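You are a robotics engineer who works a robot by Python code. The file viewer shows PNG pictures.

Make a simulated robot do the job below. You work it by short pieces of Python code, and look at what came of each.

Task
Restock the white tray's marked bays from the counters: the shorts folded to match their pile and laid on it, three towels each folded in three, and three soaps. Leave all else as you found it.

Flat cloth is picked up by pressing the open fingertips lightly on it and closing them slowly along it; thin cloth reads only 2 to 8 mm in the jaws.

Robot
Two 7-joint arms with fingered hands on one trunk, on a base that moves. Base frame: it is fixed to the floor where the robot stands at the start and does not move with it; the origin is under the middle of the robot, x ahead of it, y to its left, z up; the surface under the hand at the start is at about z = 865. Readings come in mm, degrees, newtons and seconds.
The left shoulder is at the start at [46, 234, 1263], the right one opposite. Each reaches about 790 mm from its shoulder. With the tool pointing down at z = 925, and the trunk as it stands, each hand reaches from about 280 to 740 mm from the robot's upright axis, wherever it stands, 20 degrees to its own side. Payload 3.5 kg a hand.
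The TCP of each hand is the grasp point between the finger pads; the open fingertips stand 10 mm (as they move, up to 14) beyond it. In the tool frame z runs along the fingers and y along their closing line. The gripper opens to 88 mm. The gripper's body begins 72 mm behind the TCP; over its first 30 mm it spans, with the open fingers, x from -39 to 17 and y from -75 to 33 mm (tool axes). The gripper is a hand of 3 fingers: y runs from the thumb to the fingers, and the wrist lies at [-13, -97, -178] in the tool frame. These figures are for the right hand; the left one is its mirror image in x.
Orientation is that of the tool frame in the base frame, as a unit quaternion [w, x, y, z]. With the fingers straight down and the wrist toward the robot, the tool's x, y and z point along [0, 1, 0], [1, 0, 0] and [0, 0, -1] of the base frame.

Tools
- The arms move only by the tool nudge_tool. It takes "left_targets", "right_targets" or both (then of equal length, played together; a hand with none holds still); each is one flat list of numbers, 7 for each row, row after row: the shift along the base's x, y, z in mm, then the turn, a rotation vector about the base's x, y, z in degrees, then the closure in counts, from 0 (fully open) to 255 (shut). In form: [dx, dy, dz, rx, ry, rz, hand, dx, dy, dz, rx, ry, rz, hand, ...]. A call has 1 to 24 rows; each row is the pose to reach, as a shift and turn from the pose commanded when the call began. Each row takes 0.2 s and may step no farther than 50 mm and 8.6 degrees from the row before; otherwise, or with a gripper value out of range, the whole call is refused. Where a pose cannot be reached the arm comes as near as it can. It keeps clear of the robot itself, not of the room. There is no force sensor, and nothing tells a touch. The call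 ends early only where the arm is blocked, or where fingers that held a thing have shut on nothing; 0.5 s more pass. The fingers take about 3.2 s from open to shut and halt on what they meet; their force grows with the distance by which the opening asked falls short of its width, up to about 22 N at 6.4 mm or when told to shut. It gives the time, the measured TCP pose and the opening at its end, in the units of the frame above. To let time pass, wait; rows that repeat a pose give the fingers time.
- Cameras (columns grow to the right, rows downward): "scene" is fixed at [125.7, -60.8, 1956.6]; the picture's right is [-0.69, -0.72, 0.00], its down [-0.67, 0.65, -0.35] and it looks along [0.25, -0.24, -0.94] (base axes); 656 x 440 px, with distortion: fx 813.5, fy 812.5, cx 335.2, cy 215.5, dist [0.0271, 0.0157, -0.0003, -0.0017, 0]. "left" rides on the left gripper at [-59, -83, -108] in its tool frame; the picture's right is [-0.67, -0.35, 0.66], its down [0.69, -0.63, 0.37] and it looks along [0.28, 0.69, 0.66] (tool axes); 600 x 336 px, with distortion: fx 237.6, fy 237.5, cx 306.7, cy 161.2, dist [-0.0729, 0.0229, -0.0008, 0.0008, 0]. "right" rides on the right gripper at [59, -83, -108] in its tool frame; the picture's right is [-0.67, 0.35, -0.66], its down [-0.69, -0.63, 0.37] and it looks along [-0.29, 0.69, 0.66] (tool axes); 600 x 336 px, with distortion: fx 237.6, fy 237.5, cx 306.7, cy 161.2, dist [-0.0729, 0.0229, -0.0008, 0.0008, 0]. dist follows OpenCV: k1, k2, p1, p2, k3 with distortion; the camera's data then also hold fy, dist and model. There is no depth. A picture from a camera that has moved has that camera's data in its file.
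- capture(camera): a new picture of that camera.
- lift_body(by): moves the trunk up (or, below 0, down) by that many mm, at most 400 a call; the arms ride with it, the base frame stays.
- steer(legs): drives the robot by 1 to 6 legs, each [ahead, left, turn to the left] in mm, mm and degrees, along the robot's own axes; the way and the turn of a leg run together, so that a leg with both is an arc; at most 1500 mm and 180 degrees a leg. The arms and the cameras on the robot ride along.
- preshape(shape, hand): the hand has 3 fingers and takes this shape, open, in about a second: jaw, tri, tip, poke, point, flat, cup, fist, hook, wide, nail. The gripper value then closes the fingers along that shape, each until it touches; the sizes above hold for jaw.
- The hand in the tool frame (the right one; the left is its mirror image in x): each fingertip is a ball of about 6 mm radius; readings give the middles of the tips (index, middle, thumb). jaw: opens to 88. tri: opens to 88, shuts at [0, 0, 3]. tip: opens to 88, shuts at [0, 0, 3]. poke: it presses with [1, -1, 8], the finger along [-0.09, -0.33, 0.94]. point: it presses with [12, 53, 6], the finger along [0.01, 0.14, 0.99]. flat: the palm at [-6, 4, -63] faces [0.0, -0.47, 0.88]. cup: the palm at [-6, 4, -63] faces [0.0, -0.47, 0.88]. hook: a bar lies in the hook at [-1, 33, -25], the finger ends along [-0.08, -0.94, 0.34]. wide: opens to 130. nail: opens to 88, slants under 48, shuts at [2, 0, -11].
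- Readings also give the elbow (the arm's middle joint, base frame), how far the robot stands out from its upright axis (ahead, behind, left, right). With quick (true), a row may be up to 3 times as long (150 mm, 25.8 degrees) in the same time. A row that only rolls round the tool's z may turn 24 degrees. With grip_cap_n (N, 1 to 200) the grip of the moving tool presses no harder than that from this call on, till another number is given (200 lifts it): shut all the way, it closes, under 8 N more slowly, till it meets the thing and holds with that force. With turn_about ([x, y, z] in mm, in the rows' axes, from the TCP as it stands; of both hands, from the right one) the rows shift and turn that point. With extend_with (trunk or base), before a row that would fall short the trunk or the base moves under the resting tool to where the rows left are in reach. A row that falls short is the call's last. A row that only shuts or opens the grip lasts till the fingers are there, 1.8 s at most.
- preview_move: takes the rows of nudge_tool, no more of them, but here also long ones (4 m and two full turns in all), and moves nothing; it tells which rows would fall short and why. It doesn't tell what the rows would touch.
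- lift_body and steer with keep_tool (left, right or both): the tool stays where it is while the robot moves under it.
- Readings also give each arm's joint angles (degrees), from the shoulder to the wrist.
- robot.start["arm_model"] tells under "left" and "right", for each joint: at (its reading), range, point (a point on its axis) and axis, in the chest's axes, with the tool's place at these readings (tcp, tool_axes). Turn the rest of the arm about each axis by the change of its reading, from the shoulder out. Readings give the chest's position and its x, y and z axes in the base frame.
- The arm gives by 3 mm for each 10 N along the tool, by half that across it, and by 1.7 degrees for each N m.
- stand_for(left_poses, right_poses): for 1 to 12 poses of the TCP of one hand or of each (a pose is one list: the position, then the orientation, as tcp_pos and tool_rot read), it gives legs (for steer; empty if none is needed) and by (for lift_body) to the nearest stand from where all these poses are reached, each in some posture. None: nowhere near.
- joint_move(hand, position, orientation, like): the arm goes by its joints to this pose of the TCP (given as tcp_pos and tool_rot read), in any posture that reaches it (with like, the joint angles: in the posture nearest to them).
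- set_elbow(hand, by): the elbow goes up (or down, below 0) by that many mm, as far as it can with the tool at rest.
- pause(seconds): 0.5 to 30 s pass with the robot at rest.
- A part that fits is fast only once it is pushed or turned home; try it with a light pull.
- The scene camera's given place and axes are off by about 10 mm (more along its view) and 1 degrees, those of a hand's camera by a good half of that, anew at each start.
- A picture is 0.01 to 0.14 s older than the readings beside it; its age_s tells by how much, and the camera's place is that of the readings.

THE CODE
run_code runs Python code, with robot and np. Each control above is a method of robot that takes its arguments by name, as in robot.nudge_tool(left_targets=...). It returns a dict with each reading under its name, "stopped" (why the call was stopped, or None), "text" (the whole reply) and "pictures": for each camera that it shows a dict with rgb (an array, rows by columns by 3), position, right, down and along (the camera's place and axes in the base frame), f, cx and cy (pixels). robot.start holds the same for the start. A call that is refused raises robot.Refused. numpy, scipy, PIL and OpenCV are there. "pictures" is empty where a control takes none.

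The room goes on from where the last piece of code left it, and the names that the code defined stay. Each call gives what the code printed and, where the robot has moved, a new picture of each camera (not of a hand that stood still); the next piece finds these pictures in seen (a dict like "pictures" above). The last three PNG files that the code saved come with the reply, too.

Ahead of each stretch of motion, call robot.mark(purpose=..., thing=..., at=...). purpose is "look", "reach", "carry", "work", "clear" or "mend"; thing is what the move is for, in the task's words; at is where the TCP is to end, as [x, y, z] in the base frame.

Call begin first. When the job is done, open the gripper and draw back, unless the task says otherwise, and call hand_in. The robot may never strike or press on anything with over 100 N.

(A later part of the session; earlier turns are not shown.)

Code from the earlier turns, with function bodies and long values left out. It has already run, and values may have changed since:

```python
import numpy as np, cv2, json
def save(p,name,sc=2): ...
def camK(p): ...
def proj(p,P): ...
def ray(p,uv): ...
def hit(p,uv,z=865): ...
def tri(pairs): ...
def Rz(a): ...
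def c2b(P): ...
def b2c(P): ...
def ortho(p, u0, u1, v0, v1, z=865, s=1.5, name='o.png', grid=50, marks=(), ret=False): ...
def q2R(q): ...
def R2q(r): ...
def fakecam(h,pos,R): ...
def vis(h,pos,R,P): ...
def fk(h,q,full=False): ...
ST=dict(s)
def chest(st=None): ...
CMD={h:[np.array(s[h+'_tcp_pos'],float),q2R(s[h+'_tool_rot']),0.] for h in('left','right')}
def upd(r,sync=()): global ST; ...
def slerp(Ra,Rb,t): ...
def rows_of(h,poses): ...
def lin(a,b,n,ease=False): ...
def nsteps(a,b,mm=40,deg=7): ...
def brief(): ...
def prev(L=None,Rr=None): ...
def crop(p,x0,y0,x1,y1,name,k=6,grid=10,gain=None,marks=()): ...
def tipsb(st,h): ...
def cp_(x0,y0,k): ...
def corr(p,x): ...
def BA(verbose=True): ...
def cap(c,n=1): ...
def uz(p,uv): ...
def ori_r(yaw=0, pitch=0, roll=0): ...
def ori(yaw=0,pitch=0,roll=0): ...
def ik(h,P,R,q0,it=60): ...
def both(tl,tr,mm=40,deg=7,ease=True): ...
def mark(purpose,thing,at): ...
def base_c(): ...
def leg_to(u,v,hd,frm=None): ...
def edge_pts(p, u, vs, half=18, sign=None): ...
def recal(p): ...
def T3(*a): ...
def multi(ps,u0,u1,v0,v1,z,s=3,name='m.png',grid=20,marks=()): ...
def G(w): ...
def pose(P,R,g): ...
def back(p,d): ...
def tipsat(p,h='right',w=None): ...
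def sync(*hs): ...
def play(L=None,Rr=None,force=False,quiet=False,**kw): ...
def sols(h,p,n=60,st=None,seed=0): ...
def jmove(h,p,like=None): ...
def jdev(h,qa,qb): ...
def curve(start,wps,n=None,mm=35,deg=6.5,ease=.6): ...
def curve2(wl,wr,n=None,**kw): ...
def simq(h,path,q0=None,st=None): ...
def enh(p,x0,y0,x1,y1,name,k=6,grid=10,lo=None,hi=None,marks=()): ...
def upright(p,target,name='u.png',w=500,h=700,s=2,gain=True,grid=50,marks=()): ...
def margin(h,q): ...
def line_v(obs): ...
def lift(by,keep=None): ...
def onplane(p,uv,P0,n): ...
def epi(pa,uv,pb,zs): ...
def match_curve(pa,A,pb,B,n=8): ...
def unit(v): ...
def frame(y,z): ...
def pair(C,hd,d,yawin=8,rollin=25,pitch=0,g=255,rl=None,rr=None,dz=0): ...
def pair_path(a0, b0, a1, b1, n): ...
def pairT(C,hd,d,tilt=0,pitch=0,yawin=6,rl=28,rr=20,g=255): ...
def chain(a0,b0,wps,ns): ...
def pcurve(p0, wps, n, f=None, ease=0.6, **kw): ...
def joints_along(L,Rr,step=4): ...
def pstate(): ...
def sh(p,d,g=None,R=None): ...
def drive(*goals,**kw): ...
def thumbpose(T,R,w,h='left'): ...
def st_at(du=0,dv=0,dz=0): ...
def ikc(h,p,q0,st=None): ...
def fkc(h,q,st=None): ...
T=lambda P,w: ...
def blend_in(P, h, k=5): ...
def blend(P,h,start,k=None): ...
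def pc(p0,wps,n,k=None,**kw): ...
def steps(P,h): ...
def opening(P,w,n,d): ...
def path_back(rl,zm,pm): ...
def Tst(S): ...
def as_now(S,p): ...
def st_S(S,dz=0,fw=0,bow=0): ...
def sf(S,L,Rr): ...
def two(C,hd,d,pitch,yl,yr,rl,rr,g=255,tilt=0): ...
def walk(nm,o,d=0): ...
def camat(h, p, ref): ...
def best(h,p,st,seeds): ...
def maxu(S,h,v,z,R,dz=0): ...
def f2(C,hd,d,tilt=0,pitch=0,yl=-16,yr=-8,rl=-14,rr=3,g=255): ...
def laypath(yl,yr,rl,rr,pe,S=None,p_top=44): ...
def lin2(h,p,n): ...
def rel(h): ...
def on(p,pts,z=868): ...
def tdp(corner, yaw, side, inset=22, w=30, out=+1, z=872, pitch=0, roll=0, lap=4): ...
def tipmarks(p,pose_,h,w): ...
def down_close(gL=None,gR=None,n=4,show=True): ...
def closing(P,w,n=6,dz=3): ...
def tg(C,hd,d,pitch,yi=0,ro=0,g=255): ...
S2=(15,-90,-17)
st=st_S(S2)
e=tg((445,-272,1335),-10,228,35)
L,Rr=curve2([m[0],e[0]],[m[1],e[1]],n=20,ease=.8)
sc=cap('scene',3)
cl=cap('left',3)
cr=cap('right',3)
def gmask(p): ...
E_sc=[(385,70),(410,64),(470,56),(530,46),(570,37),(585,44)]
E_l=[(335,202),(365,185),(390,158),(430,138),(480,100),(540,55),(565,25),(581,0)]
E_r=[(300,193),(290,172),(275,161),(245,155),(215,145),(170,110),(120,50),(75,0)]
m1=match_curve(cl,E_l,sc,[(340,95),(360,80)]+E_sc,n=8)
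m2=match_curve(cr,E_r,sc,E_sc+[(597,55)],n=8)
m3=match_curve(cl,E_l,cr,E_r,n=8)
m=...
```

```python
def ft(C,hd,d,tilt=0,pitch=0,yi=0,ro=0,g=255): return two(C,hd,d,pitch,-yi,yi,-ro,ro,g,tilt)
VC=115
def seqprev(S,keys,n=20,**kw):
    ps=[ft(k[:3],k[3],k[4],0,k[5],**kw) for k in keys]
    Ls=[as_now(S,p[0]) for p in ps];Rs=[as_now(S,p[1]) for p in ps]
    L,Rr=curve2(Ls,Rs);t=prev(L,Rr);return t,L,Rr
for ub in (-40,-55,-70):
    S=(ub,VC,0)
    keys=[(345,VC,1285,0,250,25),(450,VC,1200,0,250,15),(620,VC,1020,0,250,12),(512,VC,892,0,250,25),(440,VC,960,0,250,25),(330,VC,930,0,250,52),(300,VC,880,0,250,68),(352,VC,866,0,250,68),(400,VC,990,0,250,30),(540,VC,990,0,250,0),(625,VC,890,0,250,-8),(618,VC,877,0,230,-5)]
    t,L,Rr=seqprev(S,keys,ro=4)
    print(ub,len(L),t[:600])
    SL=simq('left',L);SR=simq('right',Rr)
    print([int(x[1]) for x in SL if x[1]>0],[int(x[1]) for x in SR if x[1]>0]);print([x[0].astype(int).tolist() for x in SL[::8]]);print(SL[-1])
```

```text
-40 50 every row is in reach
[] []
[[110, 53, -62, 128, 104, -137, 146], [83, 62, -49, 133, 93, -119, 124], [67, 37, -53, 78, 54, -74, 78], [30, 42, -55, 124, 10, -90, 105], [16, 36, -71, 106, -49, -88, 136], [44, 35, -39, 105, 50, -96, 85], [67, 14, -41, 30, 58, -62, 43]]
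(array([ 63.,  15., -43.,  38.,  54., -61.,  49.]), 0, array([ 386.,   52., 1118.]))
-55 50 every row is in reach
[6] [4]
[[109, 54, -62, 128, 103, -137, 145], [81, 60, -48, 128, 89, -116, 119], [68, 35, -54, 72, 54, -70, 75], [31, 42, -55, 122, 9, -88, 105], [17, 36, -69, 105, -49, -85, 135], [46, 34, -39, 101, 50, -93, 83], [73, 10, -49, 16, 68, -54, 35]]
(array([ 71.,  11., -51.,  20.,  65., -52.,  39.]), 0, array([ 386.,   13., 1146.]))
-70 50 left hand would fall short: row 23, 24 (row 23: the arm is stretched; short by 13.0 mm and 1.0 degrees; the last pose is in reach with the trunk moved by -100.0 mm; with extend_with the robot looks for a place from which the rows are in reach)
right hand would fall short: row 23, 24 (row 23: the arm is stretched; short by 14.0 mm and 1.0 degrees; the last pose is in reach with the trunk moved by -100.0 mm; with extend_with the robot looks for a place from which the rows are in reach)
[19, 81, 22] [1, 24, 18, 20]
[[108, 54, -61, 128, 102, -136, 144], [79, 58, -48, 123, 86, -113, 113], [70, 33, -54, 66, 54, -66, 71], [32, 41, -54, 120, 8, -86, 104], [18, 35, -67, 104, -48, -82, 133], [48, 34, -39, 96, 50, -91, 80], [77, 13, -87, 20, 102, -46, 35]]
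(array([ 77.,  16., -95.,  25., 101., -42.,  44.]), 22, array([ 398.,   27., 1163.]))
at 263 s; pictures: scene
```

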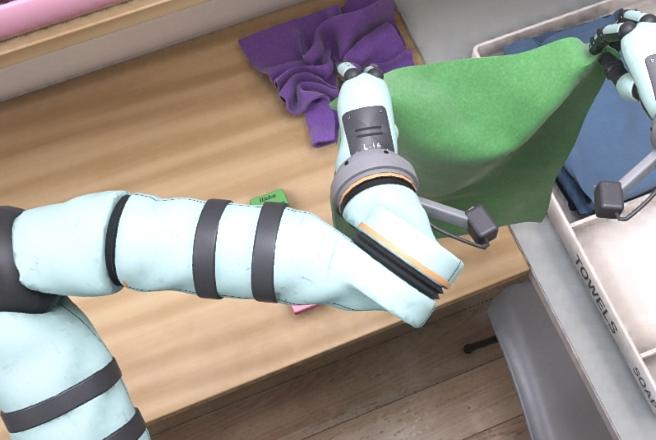

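```python
S3=(-42,115,0)
Rm_,p0_,p1_=Tst(S3);at=p1_+Rm_.apply((CMD['left'][0]+CMD['right'][0])/2-p0_)
mark('carry','green towel',at)
r=drive(S3)
C,d=pstate();a,b=b2c(CMD['left'][0]),b2c(CMD['right'][0]);hd=np.degrees(np.arctan2(b[0]-a[0],a[1]-b[1]));print(C,d,hd)
k0=(C[0],C[1],C[2],hd,d,0,35)
k1=(335,VC,1272,0,252,0,22)
L,Rr=pc(k0,[(355,VC-12,1332,1,248,0,28),(333,VC,1310,0,252,0,24),k1],12,f=ft,ro=4,ease=.9)
print(prev(L,Rr),steps(L,'left'),steps(Rr,'right'));joints_along(L,Rr,4)
```

```text
drive [[-86.0, 194.0, 17.0]] -> [-41.5 111.4  -0.2] None
t=265.3 left c=[ 407.3  179.5 1334.8] err=[0. 0. 0.] 0.0deg w=4.0 q=[110, 51, -63, 125, 102, -138, 146]
   right c=[ 435.3  -46.2 1335.8] err=[0. 0. 0.] 0.0deg w=2.8 q=[78, 64, -30, 129, 83, -110, 98]
[ 421.3   66.7 1335.3] 227.4944834495993 7.077001476540066
every row is in reach (np.float64(19.8), np.float64(2.4)) (np.float64(20.7), np.float64(2.4))
l 3 [ 108   57  -57  131  105 -134  142] 0 tcp [ 381.  204. 1334.] elb [ 239.  487. 1394.] wr [ 201.  205. 1436.]
l 7 [ 104   68  -49  140  114 -127  137] 0 tcp [ 335.  240. 1316.] elb [ 206.  537. 1386.] wr [ 170.  257. 1437.]
l 11 [  84   57  -34  143  123 -152  151] 0 tcp [ 335.  241. 1272.] elb [ 248.  522. 1299.] wr [ 179.  263. 1401.]
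r 3 [  86   66  -35  134   94 -121  114] 0 tcp [ 396.  -35. 1335.] elb [ 219. -324. 1322.] wr [ 218.  -59. 1435.]
r 7 [ 101   68  -46  140  115 -129  138] 0 tcp [ 335.  -12. 1317.] elb [ 208. -312. 1377.] wr [ 172.  -33. 1437.]
r 11 [  84   56  -34  143  123 -152  151] 0 tcp [ 335.  -11. 1272.] elb [ 252. -289. 1298.] wr [ 178.  -31. 1400.]
at 265 s; pictures: scene, right, left
```

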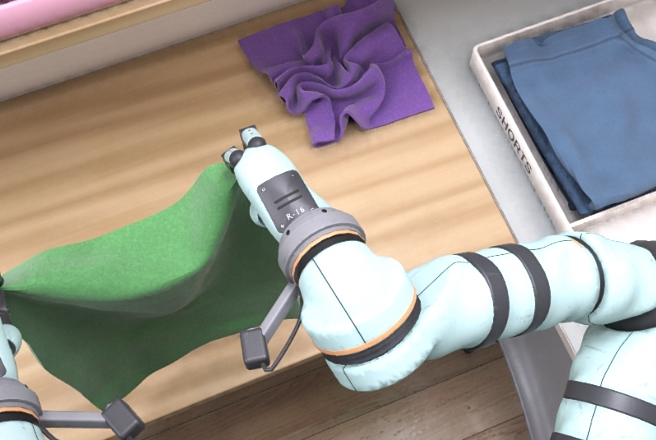

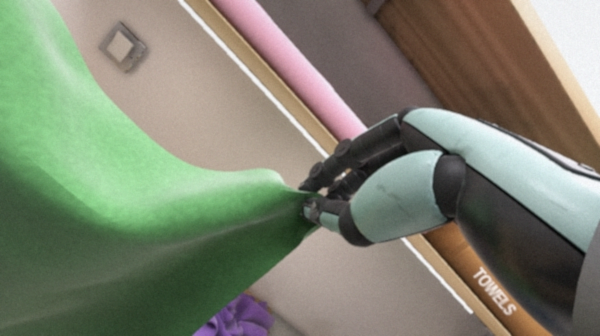

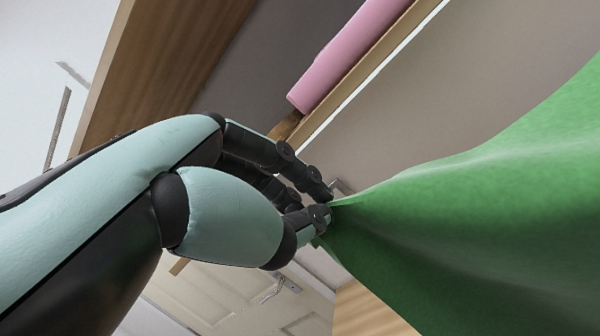

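```python
k1=(338,VC,1275,0,252,0,14)
L,Rr=pc(k0,[(358,VC-12,1334,1,248,0,24),(334,VC,1315,0,252,0,17),k1],14,f=ft,ro=4,ease=.9)
print(prev(L,Rr))
mark('work','green towel: spread it flat',c2b(k1[:3]))
r=play(L,Rr)
sc=cap('scene',3);cl=cap('left',3);cr=cap('right',3)
save(sc,'a.png',2);save(cl,'b.png',2);save(cr,'c.png',2)
```

```text
every row is in reach
t=272.3 left c=[ 339.   240.7 1275.2] err=[ 1.  -0.3  0.2] 0.4deg w=3.5 q=[98, 68, -49, 138, 116, -122, 133]
   right c=[ 338.7  -11.1 1274.9] err=[ 0.7 -0.1 -0.1] 0.4deg w=2.8 q=[98, 67, -48, 137, 117, -124, 134]
at 273 s; pictures: scene, right, left, a.png, b.png, c.png
```

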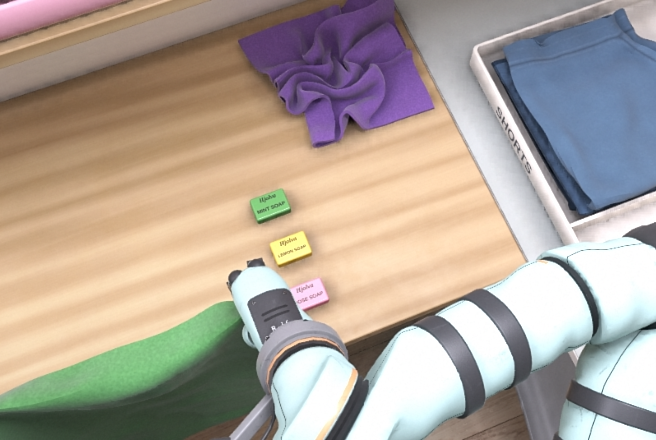

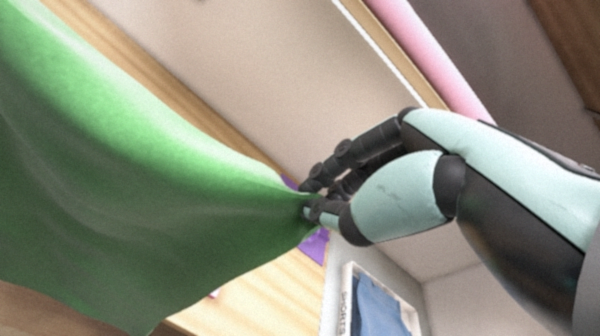

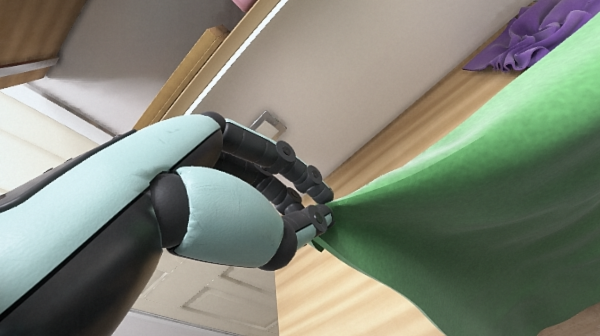

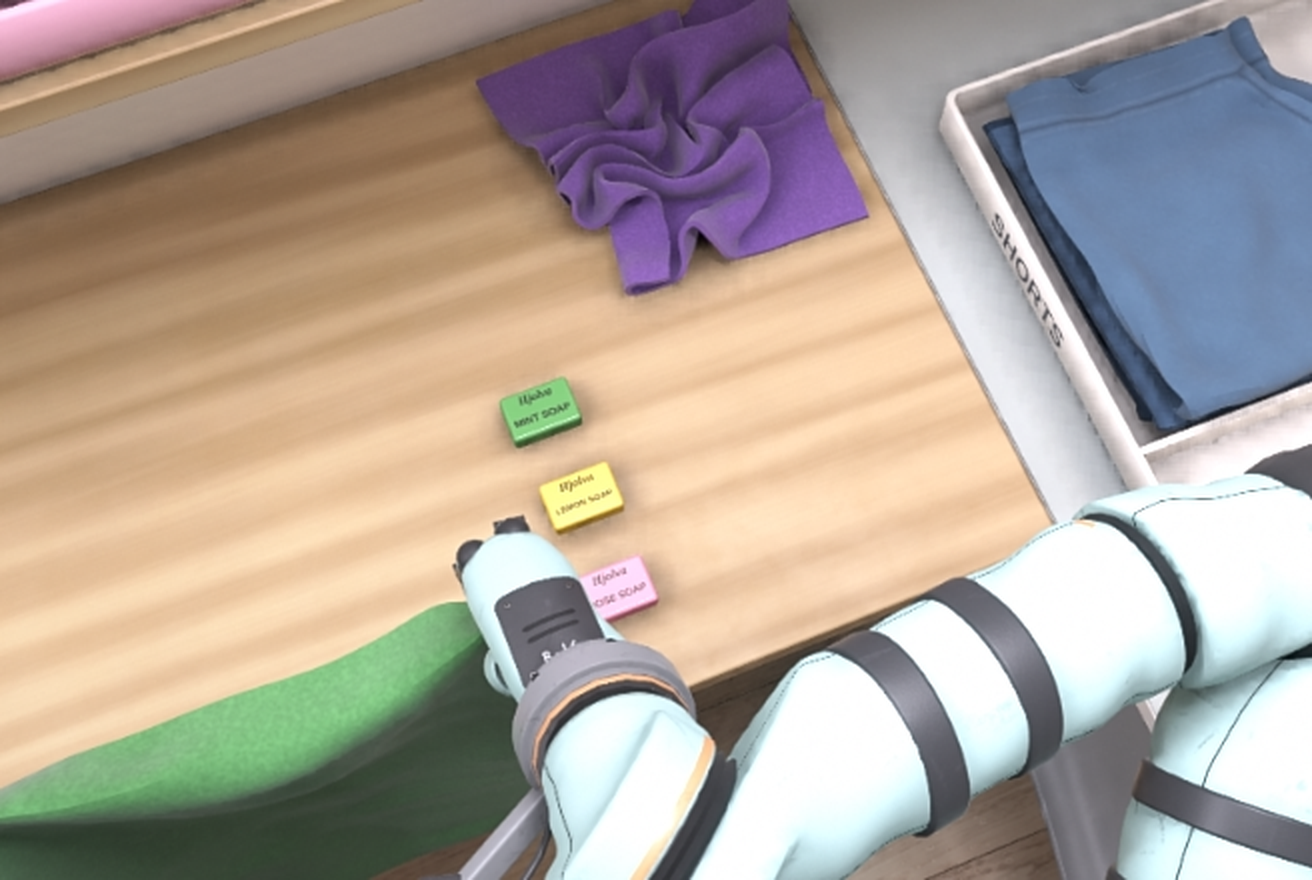

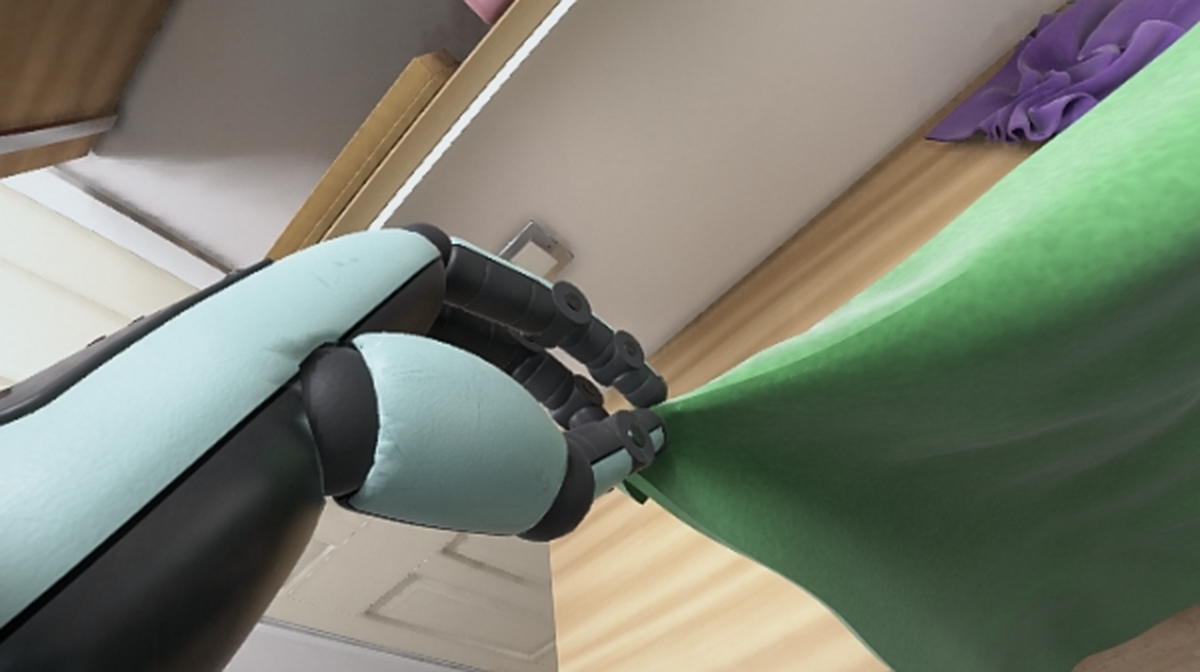

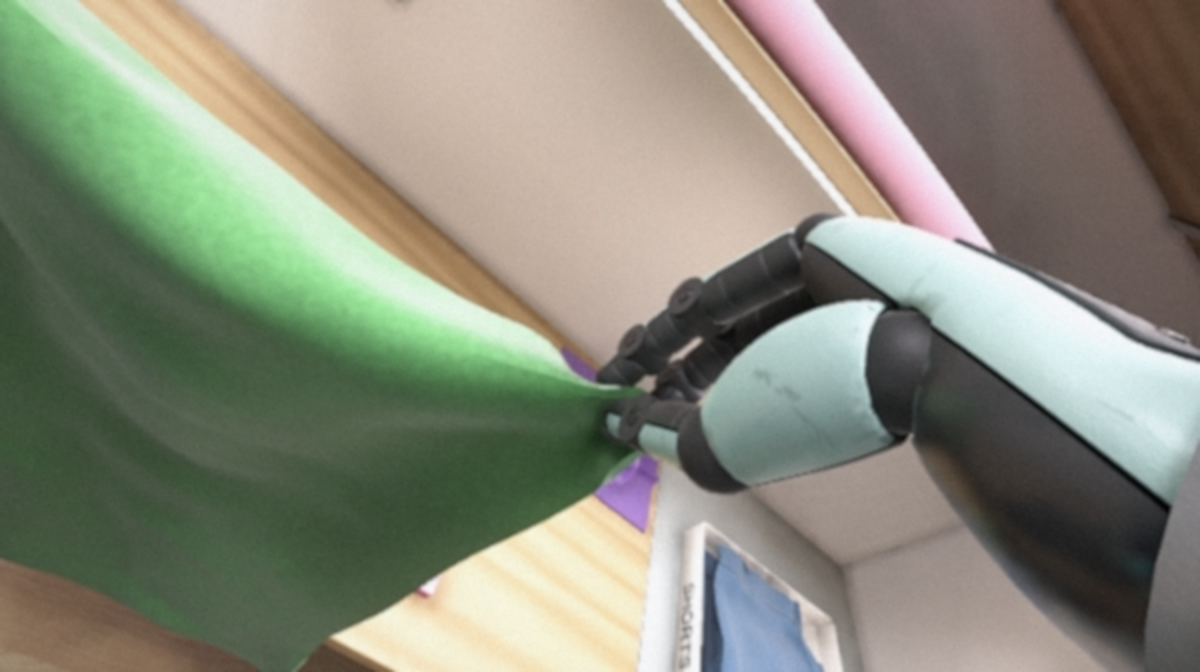

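```python
k2=(612,VC,1072,0,255,0,10)
L,Rr=pc(k1,[(440,VC,1238,0,254,0,12),(540,VC,1158,0,255,0,10),k2],16,f=ft,ro=4,ease=.7)
print(prev(L,Rr),steps(L,'left'));joints_along(L,None,4)
mark('work','green towel: spread it flat',c2b(k2[:3]))
r=play(L,Rr)
sc=cap('scene',3);cl=cap('left',3);cr=cap('right',3)
ortho(sc,280,720,-80,320,z=868,s=2.2,name='a.png');save(cl,'b.png',2);save(cr,'c.png',2)
```

```text
every row is in reach (np.float64(30.0), np.float64(0.6))
l 3 [  88   62  -47  127  104 -119  121] 0 tcp [ 400.  242. 1256.] elb [ 236.  535. 1318.] wr [ 267.  264. 1407.]
l 7 [  77   52  -46  110   86 -109  101] 0 tcp [ 493.  242. 1201.] elb [ 260.  510. 1252.] wr [ 364.  263. 1355.]
l 11 [ 71  43 -47  91  69 -92  84] 0 tcp [ 572.  242. 1124.] elb [ 271.  480. 1205.] wr [ 446.  266. 1285.]
l 15 [ 69  37 -49  78  61 -80  76] 0 tcp [ 612.  243. 1072.] elb [ 277.  455. 1182.] wr [ 486.  265. 1231.]
t=277.4 left c=[ 612.9  242.2 1071.8] err=[ 0.9 -0.3 -0.2] 0.1deg w=3.5 q=[69, 38, -49, 79, 61, -80, 76]
   right c=[ 613.1  -12.9 1071.6] err=[ 1.1 -0.4 -0.4] 0.2deg w=2.8 q=[68, 37, -48, 79, 60, -82, 76]
at 278 s; pictures: scene, right, left, a.png, b.png, c.png
```

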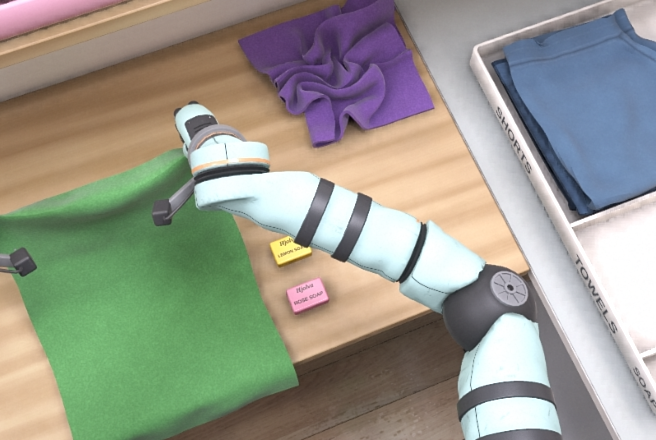

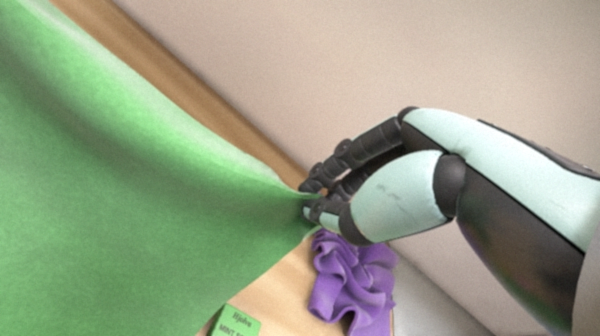

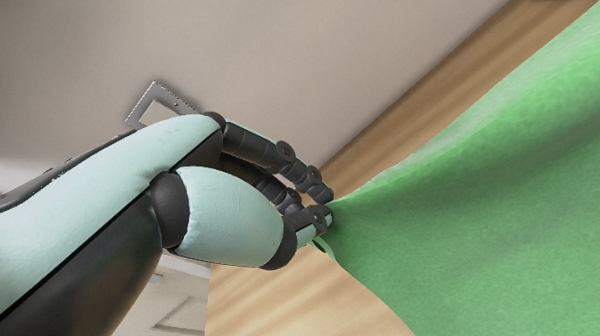

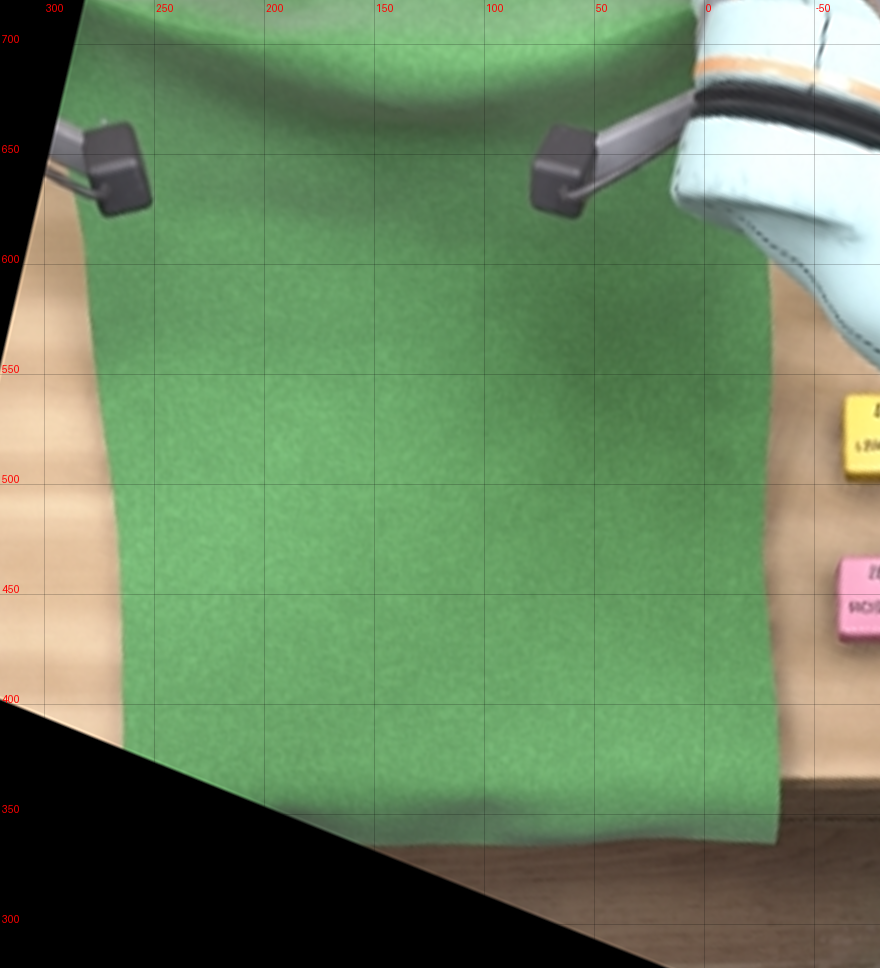

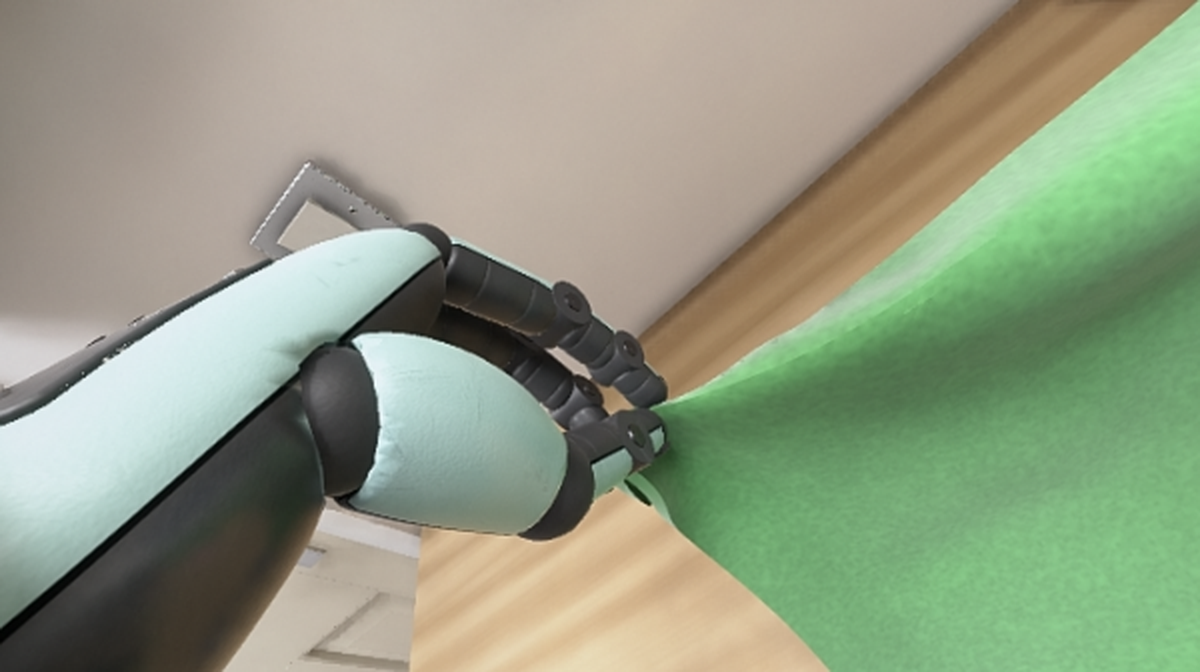

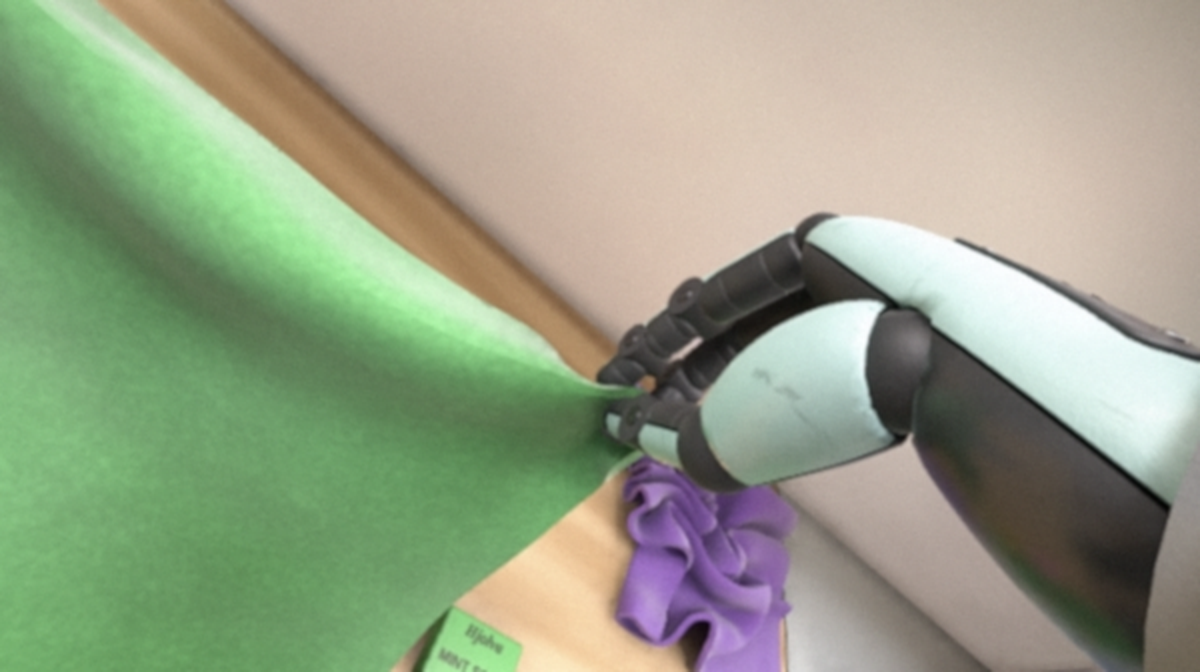

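```python
k3=(524,VC,886,0,255,0,32)
L,Rr=pc(k2,[(628,VC,1008,0,255,0,14),(596,VC,960,0,255,0,22),(556,VC,917,0,255,0,29),k3],16,f=ft,ro=4,ease=.6)
print(prev(L,Rr),steps(L,'left'))
mark('work','green towel: fold the first third',c2b(k3[:3]))
r=play(L,Rr)
sc=cap('scene',3);cl=cap('left',3);cr=cap('right',3)
ortho(sc,280,720,-80,320,z=872,s=2.2,name='a.png');save(cl,'b.png',2);save(cr,'c.png',2)
```

```text
every row is in reach (np.float64(20.0), np.float64(2.8))
t=281.4 left c=[524.6 242.3 886.3] err=[ 0.6 -0.2  0.3] 0.2deg w=3.0 q=[35, 34, -55, 93, -6, -63, 103]
   right c=[524.5 -12.3 886. ] err=[0.5 0.2 0. ] 0.3deg w=2.5 q=[35, 33, -54, 93, -6, -63, 102]
at 281 s; pictures: scene, right, left, a.png, b.png, c.png
```

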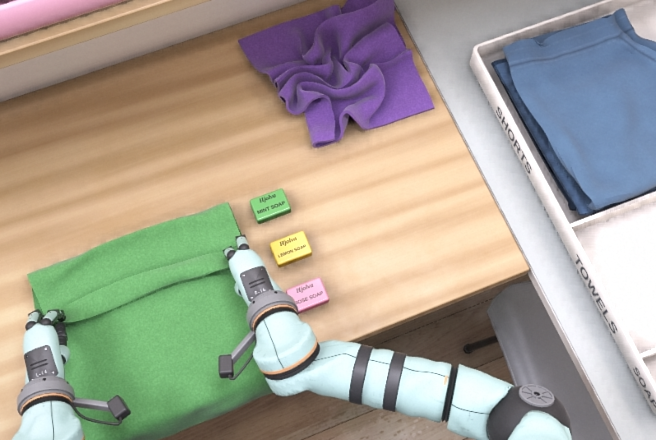

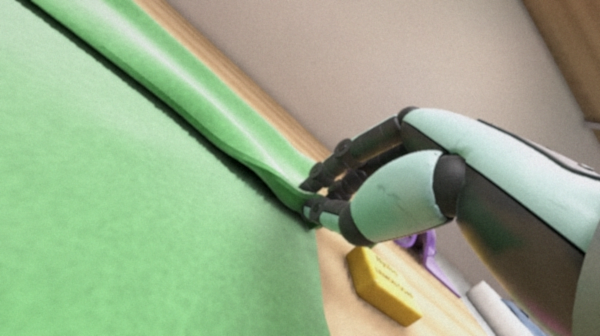

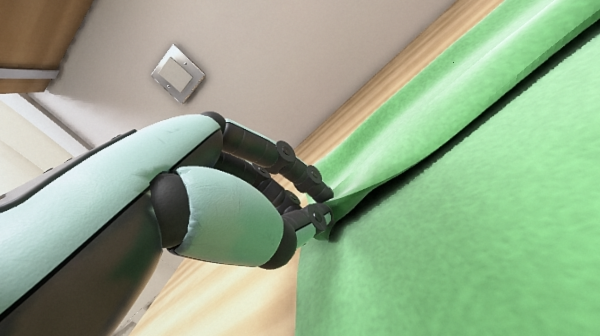

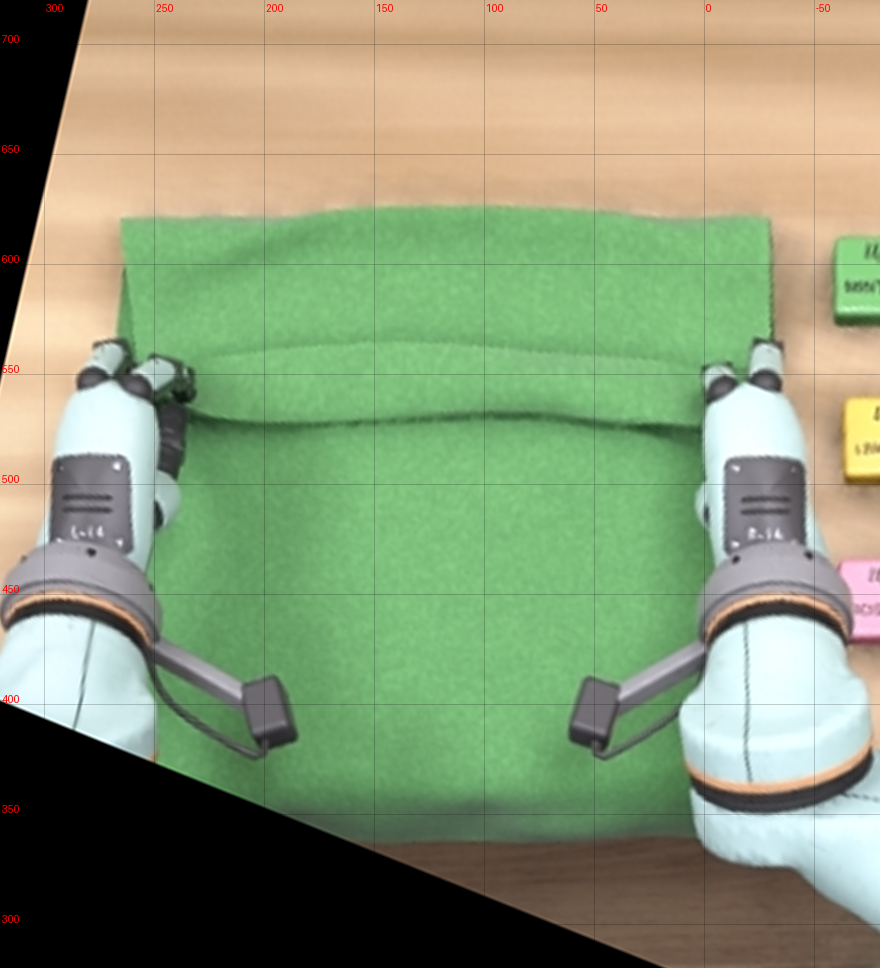

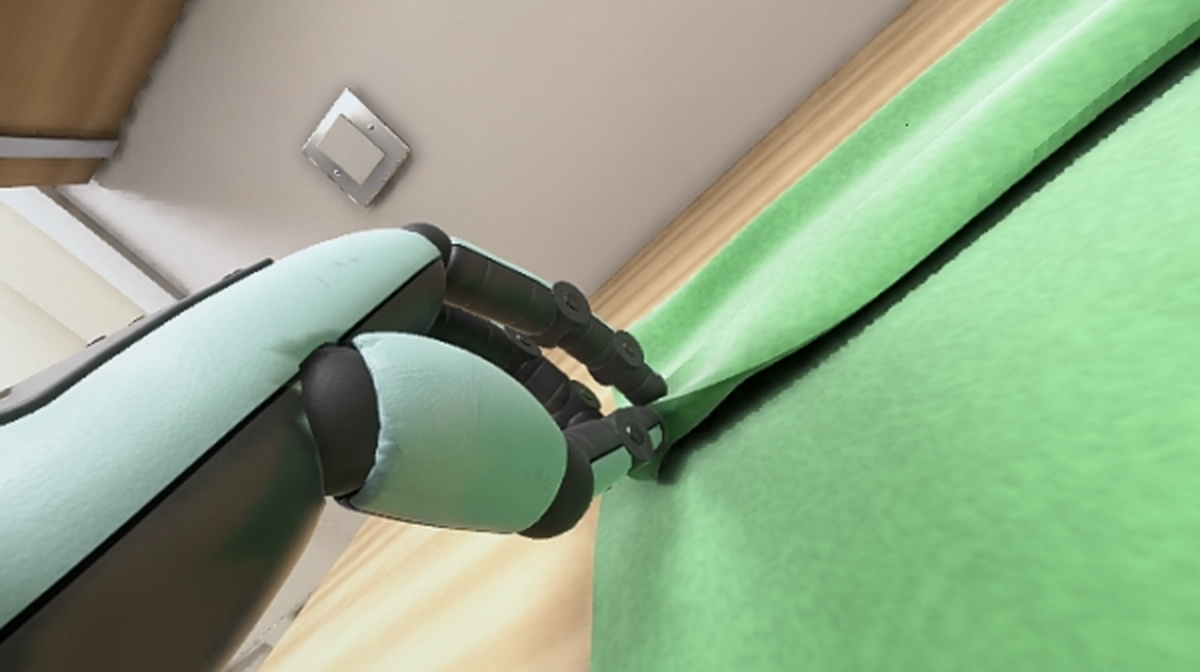

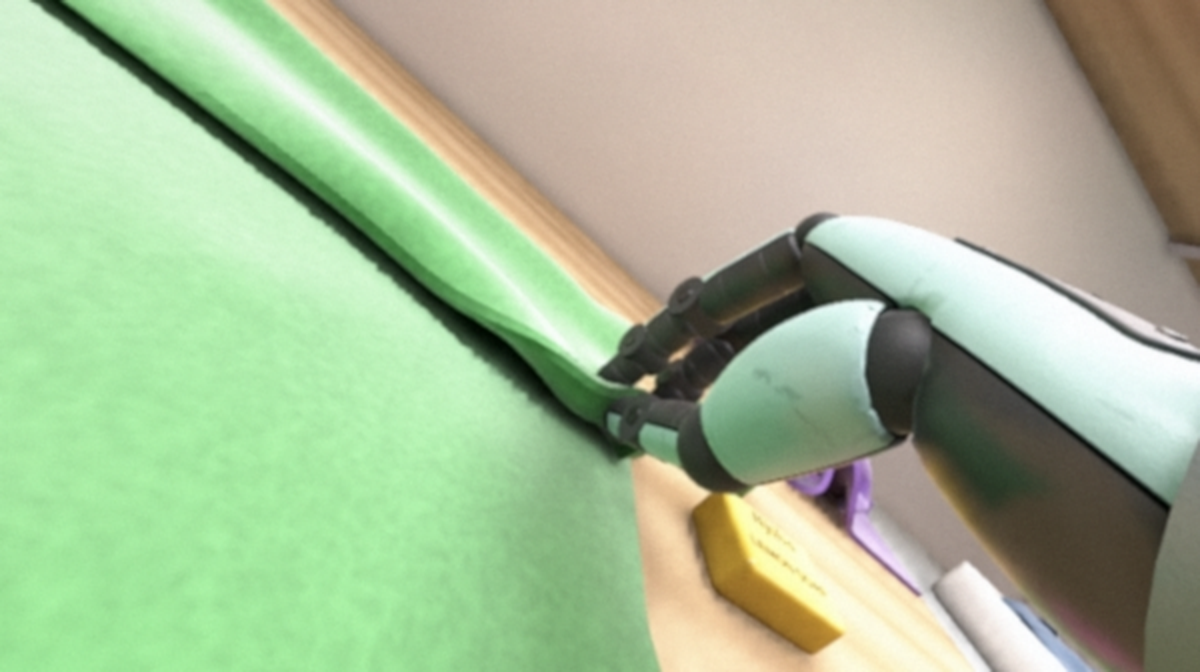

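```python
def pg(L,Rr,w0,w1,n=None):
    n=n or len(L);f=lambda P:[(p[0],p[1],G(w0+(w1-w0)*min(1,(i+1)/n))) for i,p in enumerate(P)]
    return f(L),f(Rr)
k4=(527,VC,886,0,255,0,10)
L,Rr=pg(*pc(k3,[k4],8,f=ft,ro=4,ease=.3),4,46)
mark('clear','green towel',c2b(k4[:3]))
r=play(L,Rr)
sc=cap('scene',3);cl=cap('left',3);cr=cap('right',3)
ortho(sc,280,720,-80,320,z=872,s=2.2,name='a.png');save(cl,'b.png',2);save(cr,'c.png',2)
```

```text
t=283.5 left c=[527.9 242.6 886.3] err=[0.9 0.1 0.3] 0.2deg w=50.2 q=[46, 36, -55, 90, 34, -70, 87]
   right c=[528.  -12.5 886. ] err=[ 1. -0.  0.] 0.3deg w=49.8 q=[45, 35, -54, 89, 34, -71, 86]
at 284 s; pictures: scene, right, left, a.png, b.png, c.png
```

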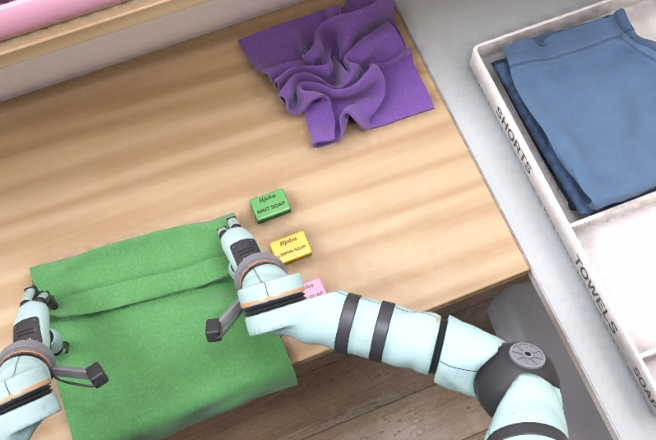

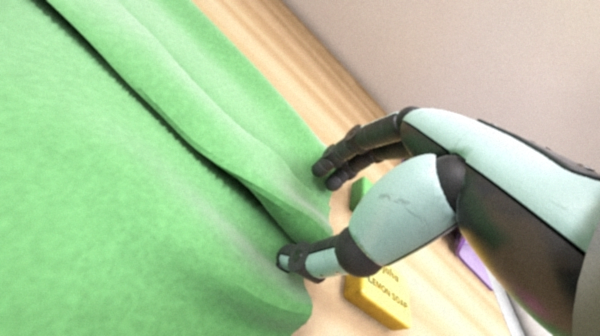

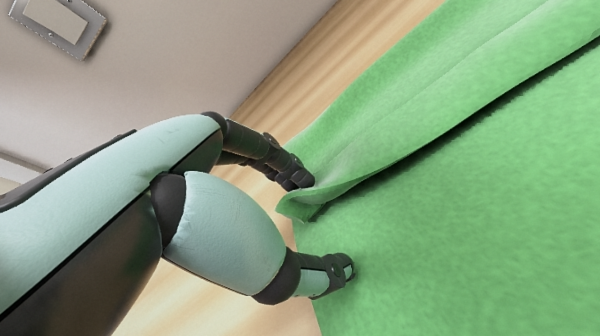

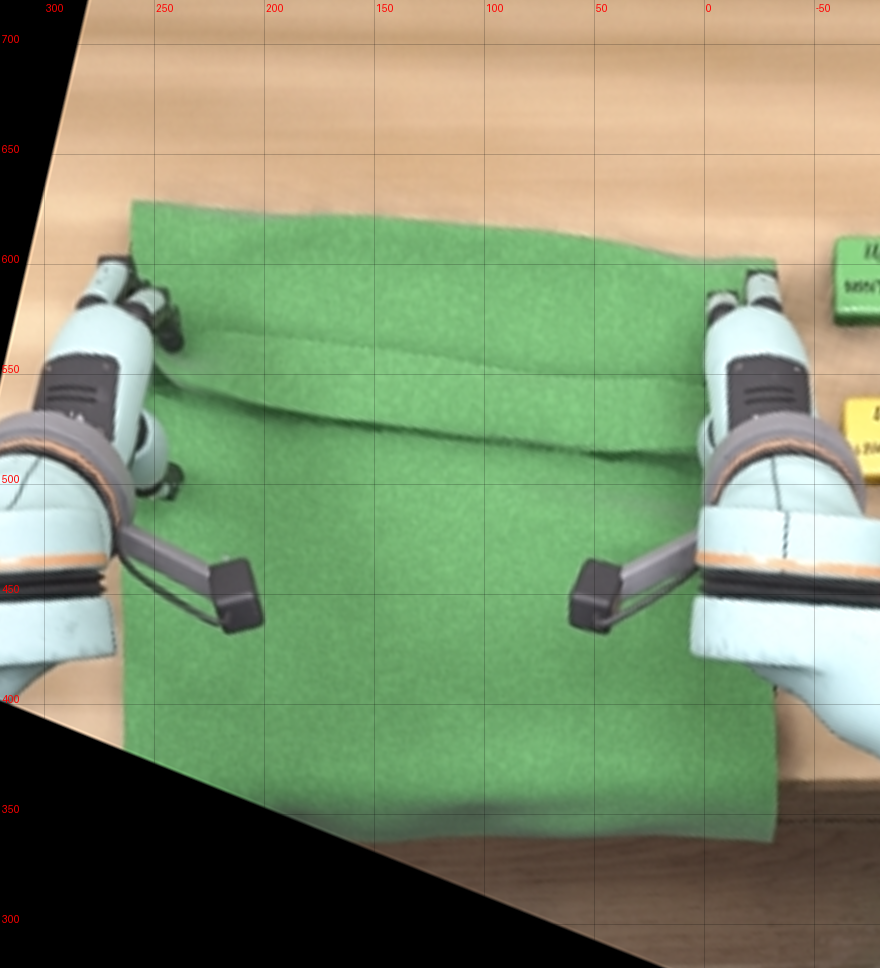

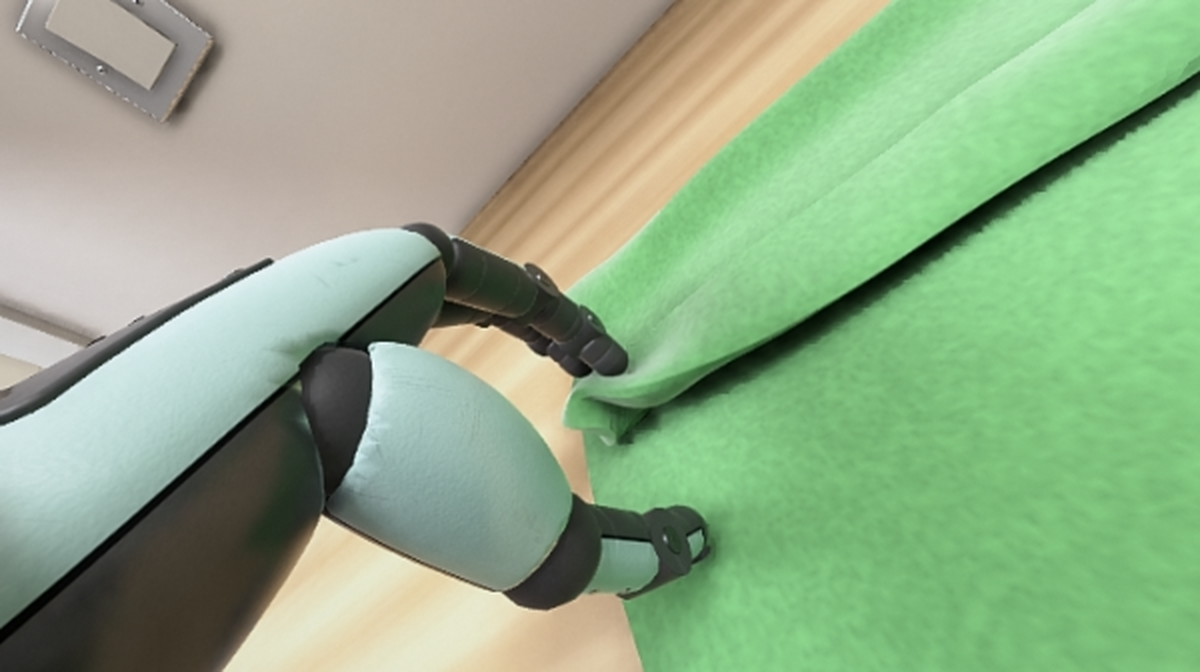

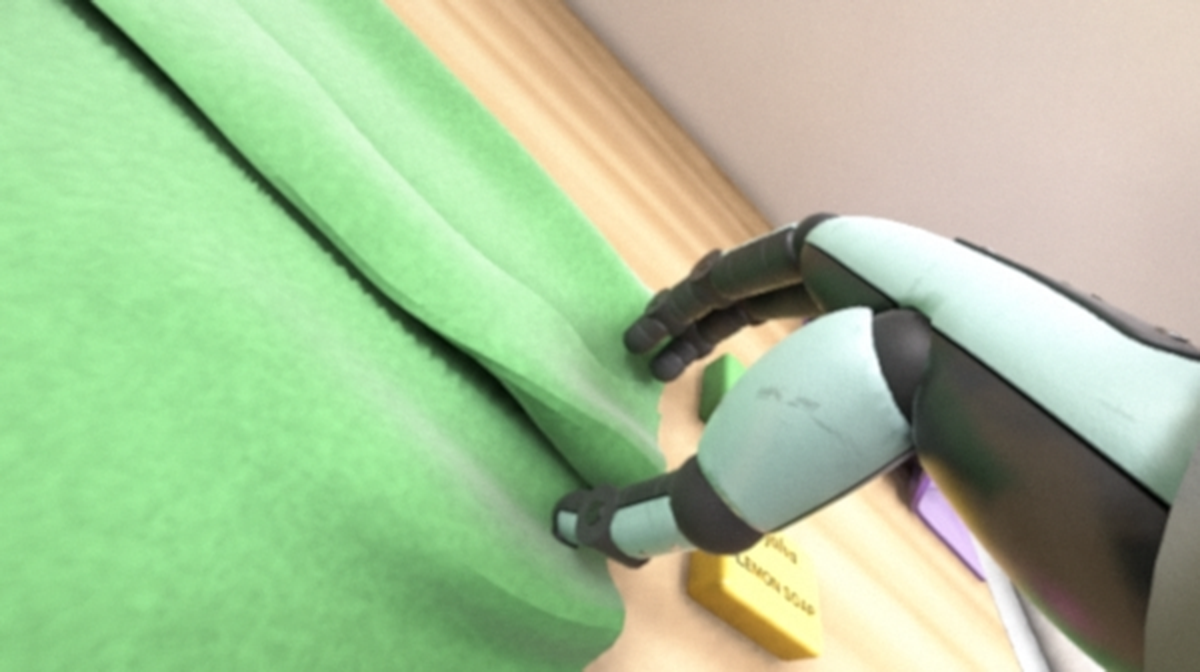

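```python
def fingpose(T,R,w):
    M=R.as_matrix();return (c2b(T)-M@np.array([0,w/2+6,3]),R,G(w))
for h in('left','right'):print(h,[np.round(b2c(t),1) for t in tipsb(ST,h)])
RLs,RRs=ori(0,-12,-2),ori(0,-12,2)
aL=[fingpose([559,241,888],ori(0,-4,-3),46),fingpose([558,240,879],RLs,46)];aR=[fingpose([543,-11,891],ori(0,-4,3),46),fingpose([537,-10,879],RRs,46)]
L1,R1=curve2(aL,aR,n=5)
bL=fingpose([494,242,879],RLs,46);bR=fingpose([477,-12,879],RRs,46)
L2=curve(L1[-1],[bL],n=7,ease=.5);R2=curve(R1[-1],[bR],n=7,ease=.5)
L3=curve(bL,[sh(bL,[-12,0,30])],n=3);R3=curve(bR,[sh(bR,[-12,0,30])],n=3)
mark('mend','green towel: smooth out the curled edge',(bL[0]+bR[0])/2)
r=play(L1+L2+L3,R1+R2+R3)
sc=cap('scene',3);cl=cap('left',3);cr=cap('right',3)
ortho(sc,280,720,-80,320,z=872,s=2.2,name='a.png');save(cl,'b.png',2);save(cr,'c.png',2)
```

```text
left [array([557.9, 239.1, 888.1]), array([564.2, 251.4, 890.4]), array([499.2, 241.4, 879. ])]
right [array([556.7,  -7.6, 888.8]), array([557.6, -21.5, 886.8]), array([493. , -10.9, 877.8])]
t=287.3 left c=[455.2 242.7 918.2] err=[0.9 0.4 0.2] 0.3deg w=45.8 q=[52, 41, -55, 98, 70, -94, 90]
   right c=[437.6 -11.8 917.3] err=[ 0.4  0.5 -0.7] 0.1deg w=46.0 q=[48, 40, -52, 102, 69, -98, 92]
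at 288 s; pictures: scene, right, left, a.png, b.png, c.png
```

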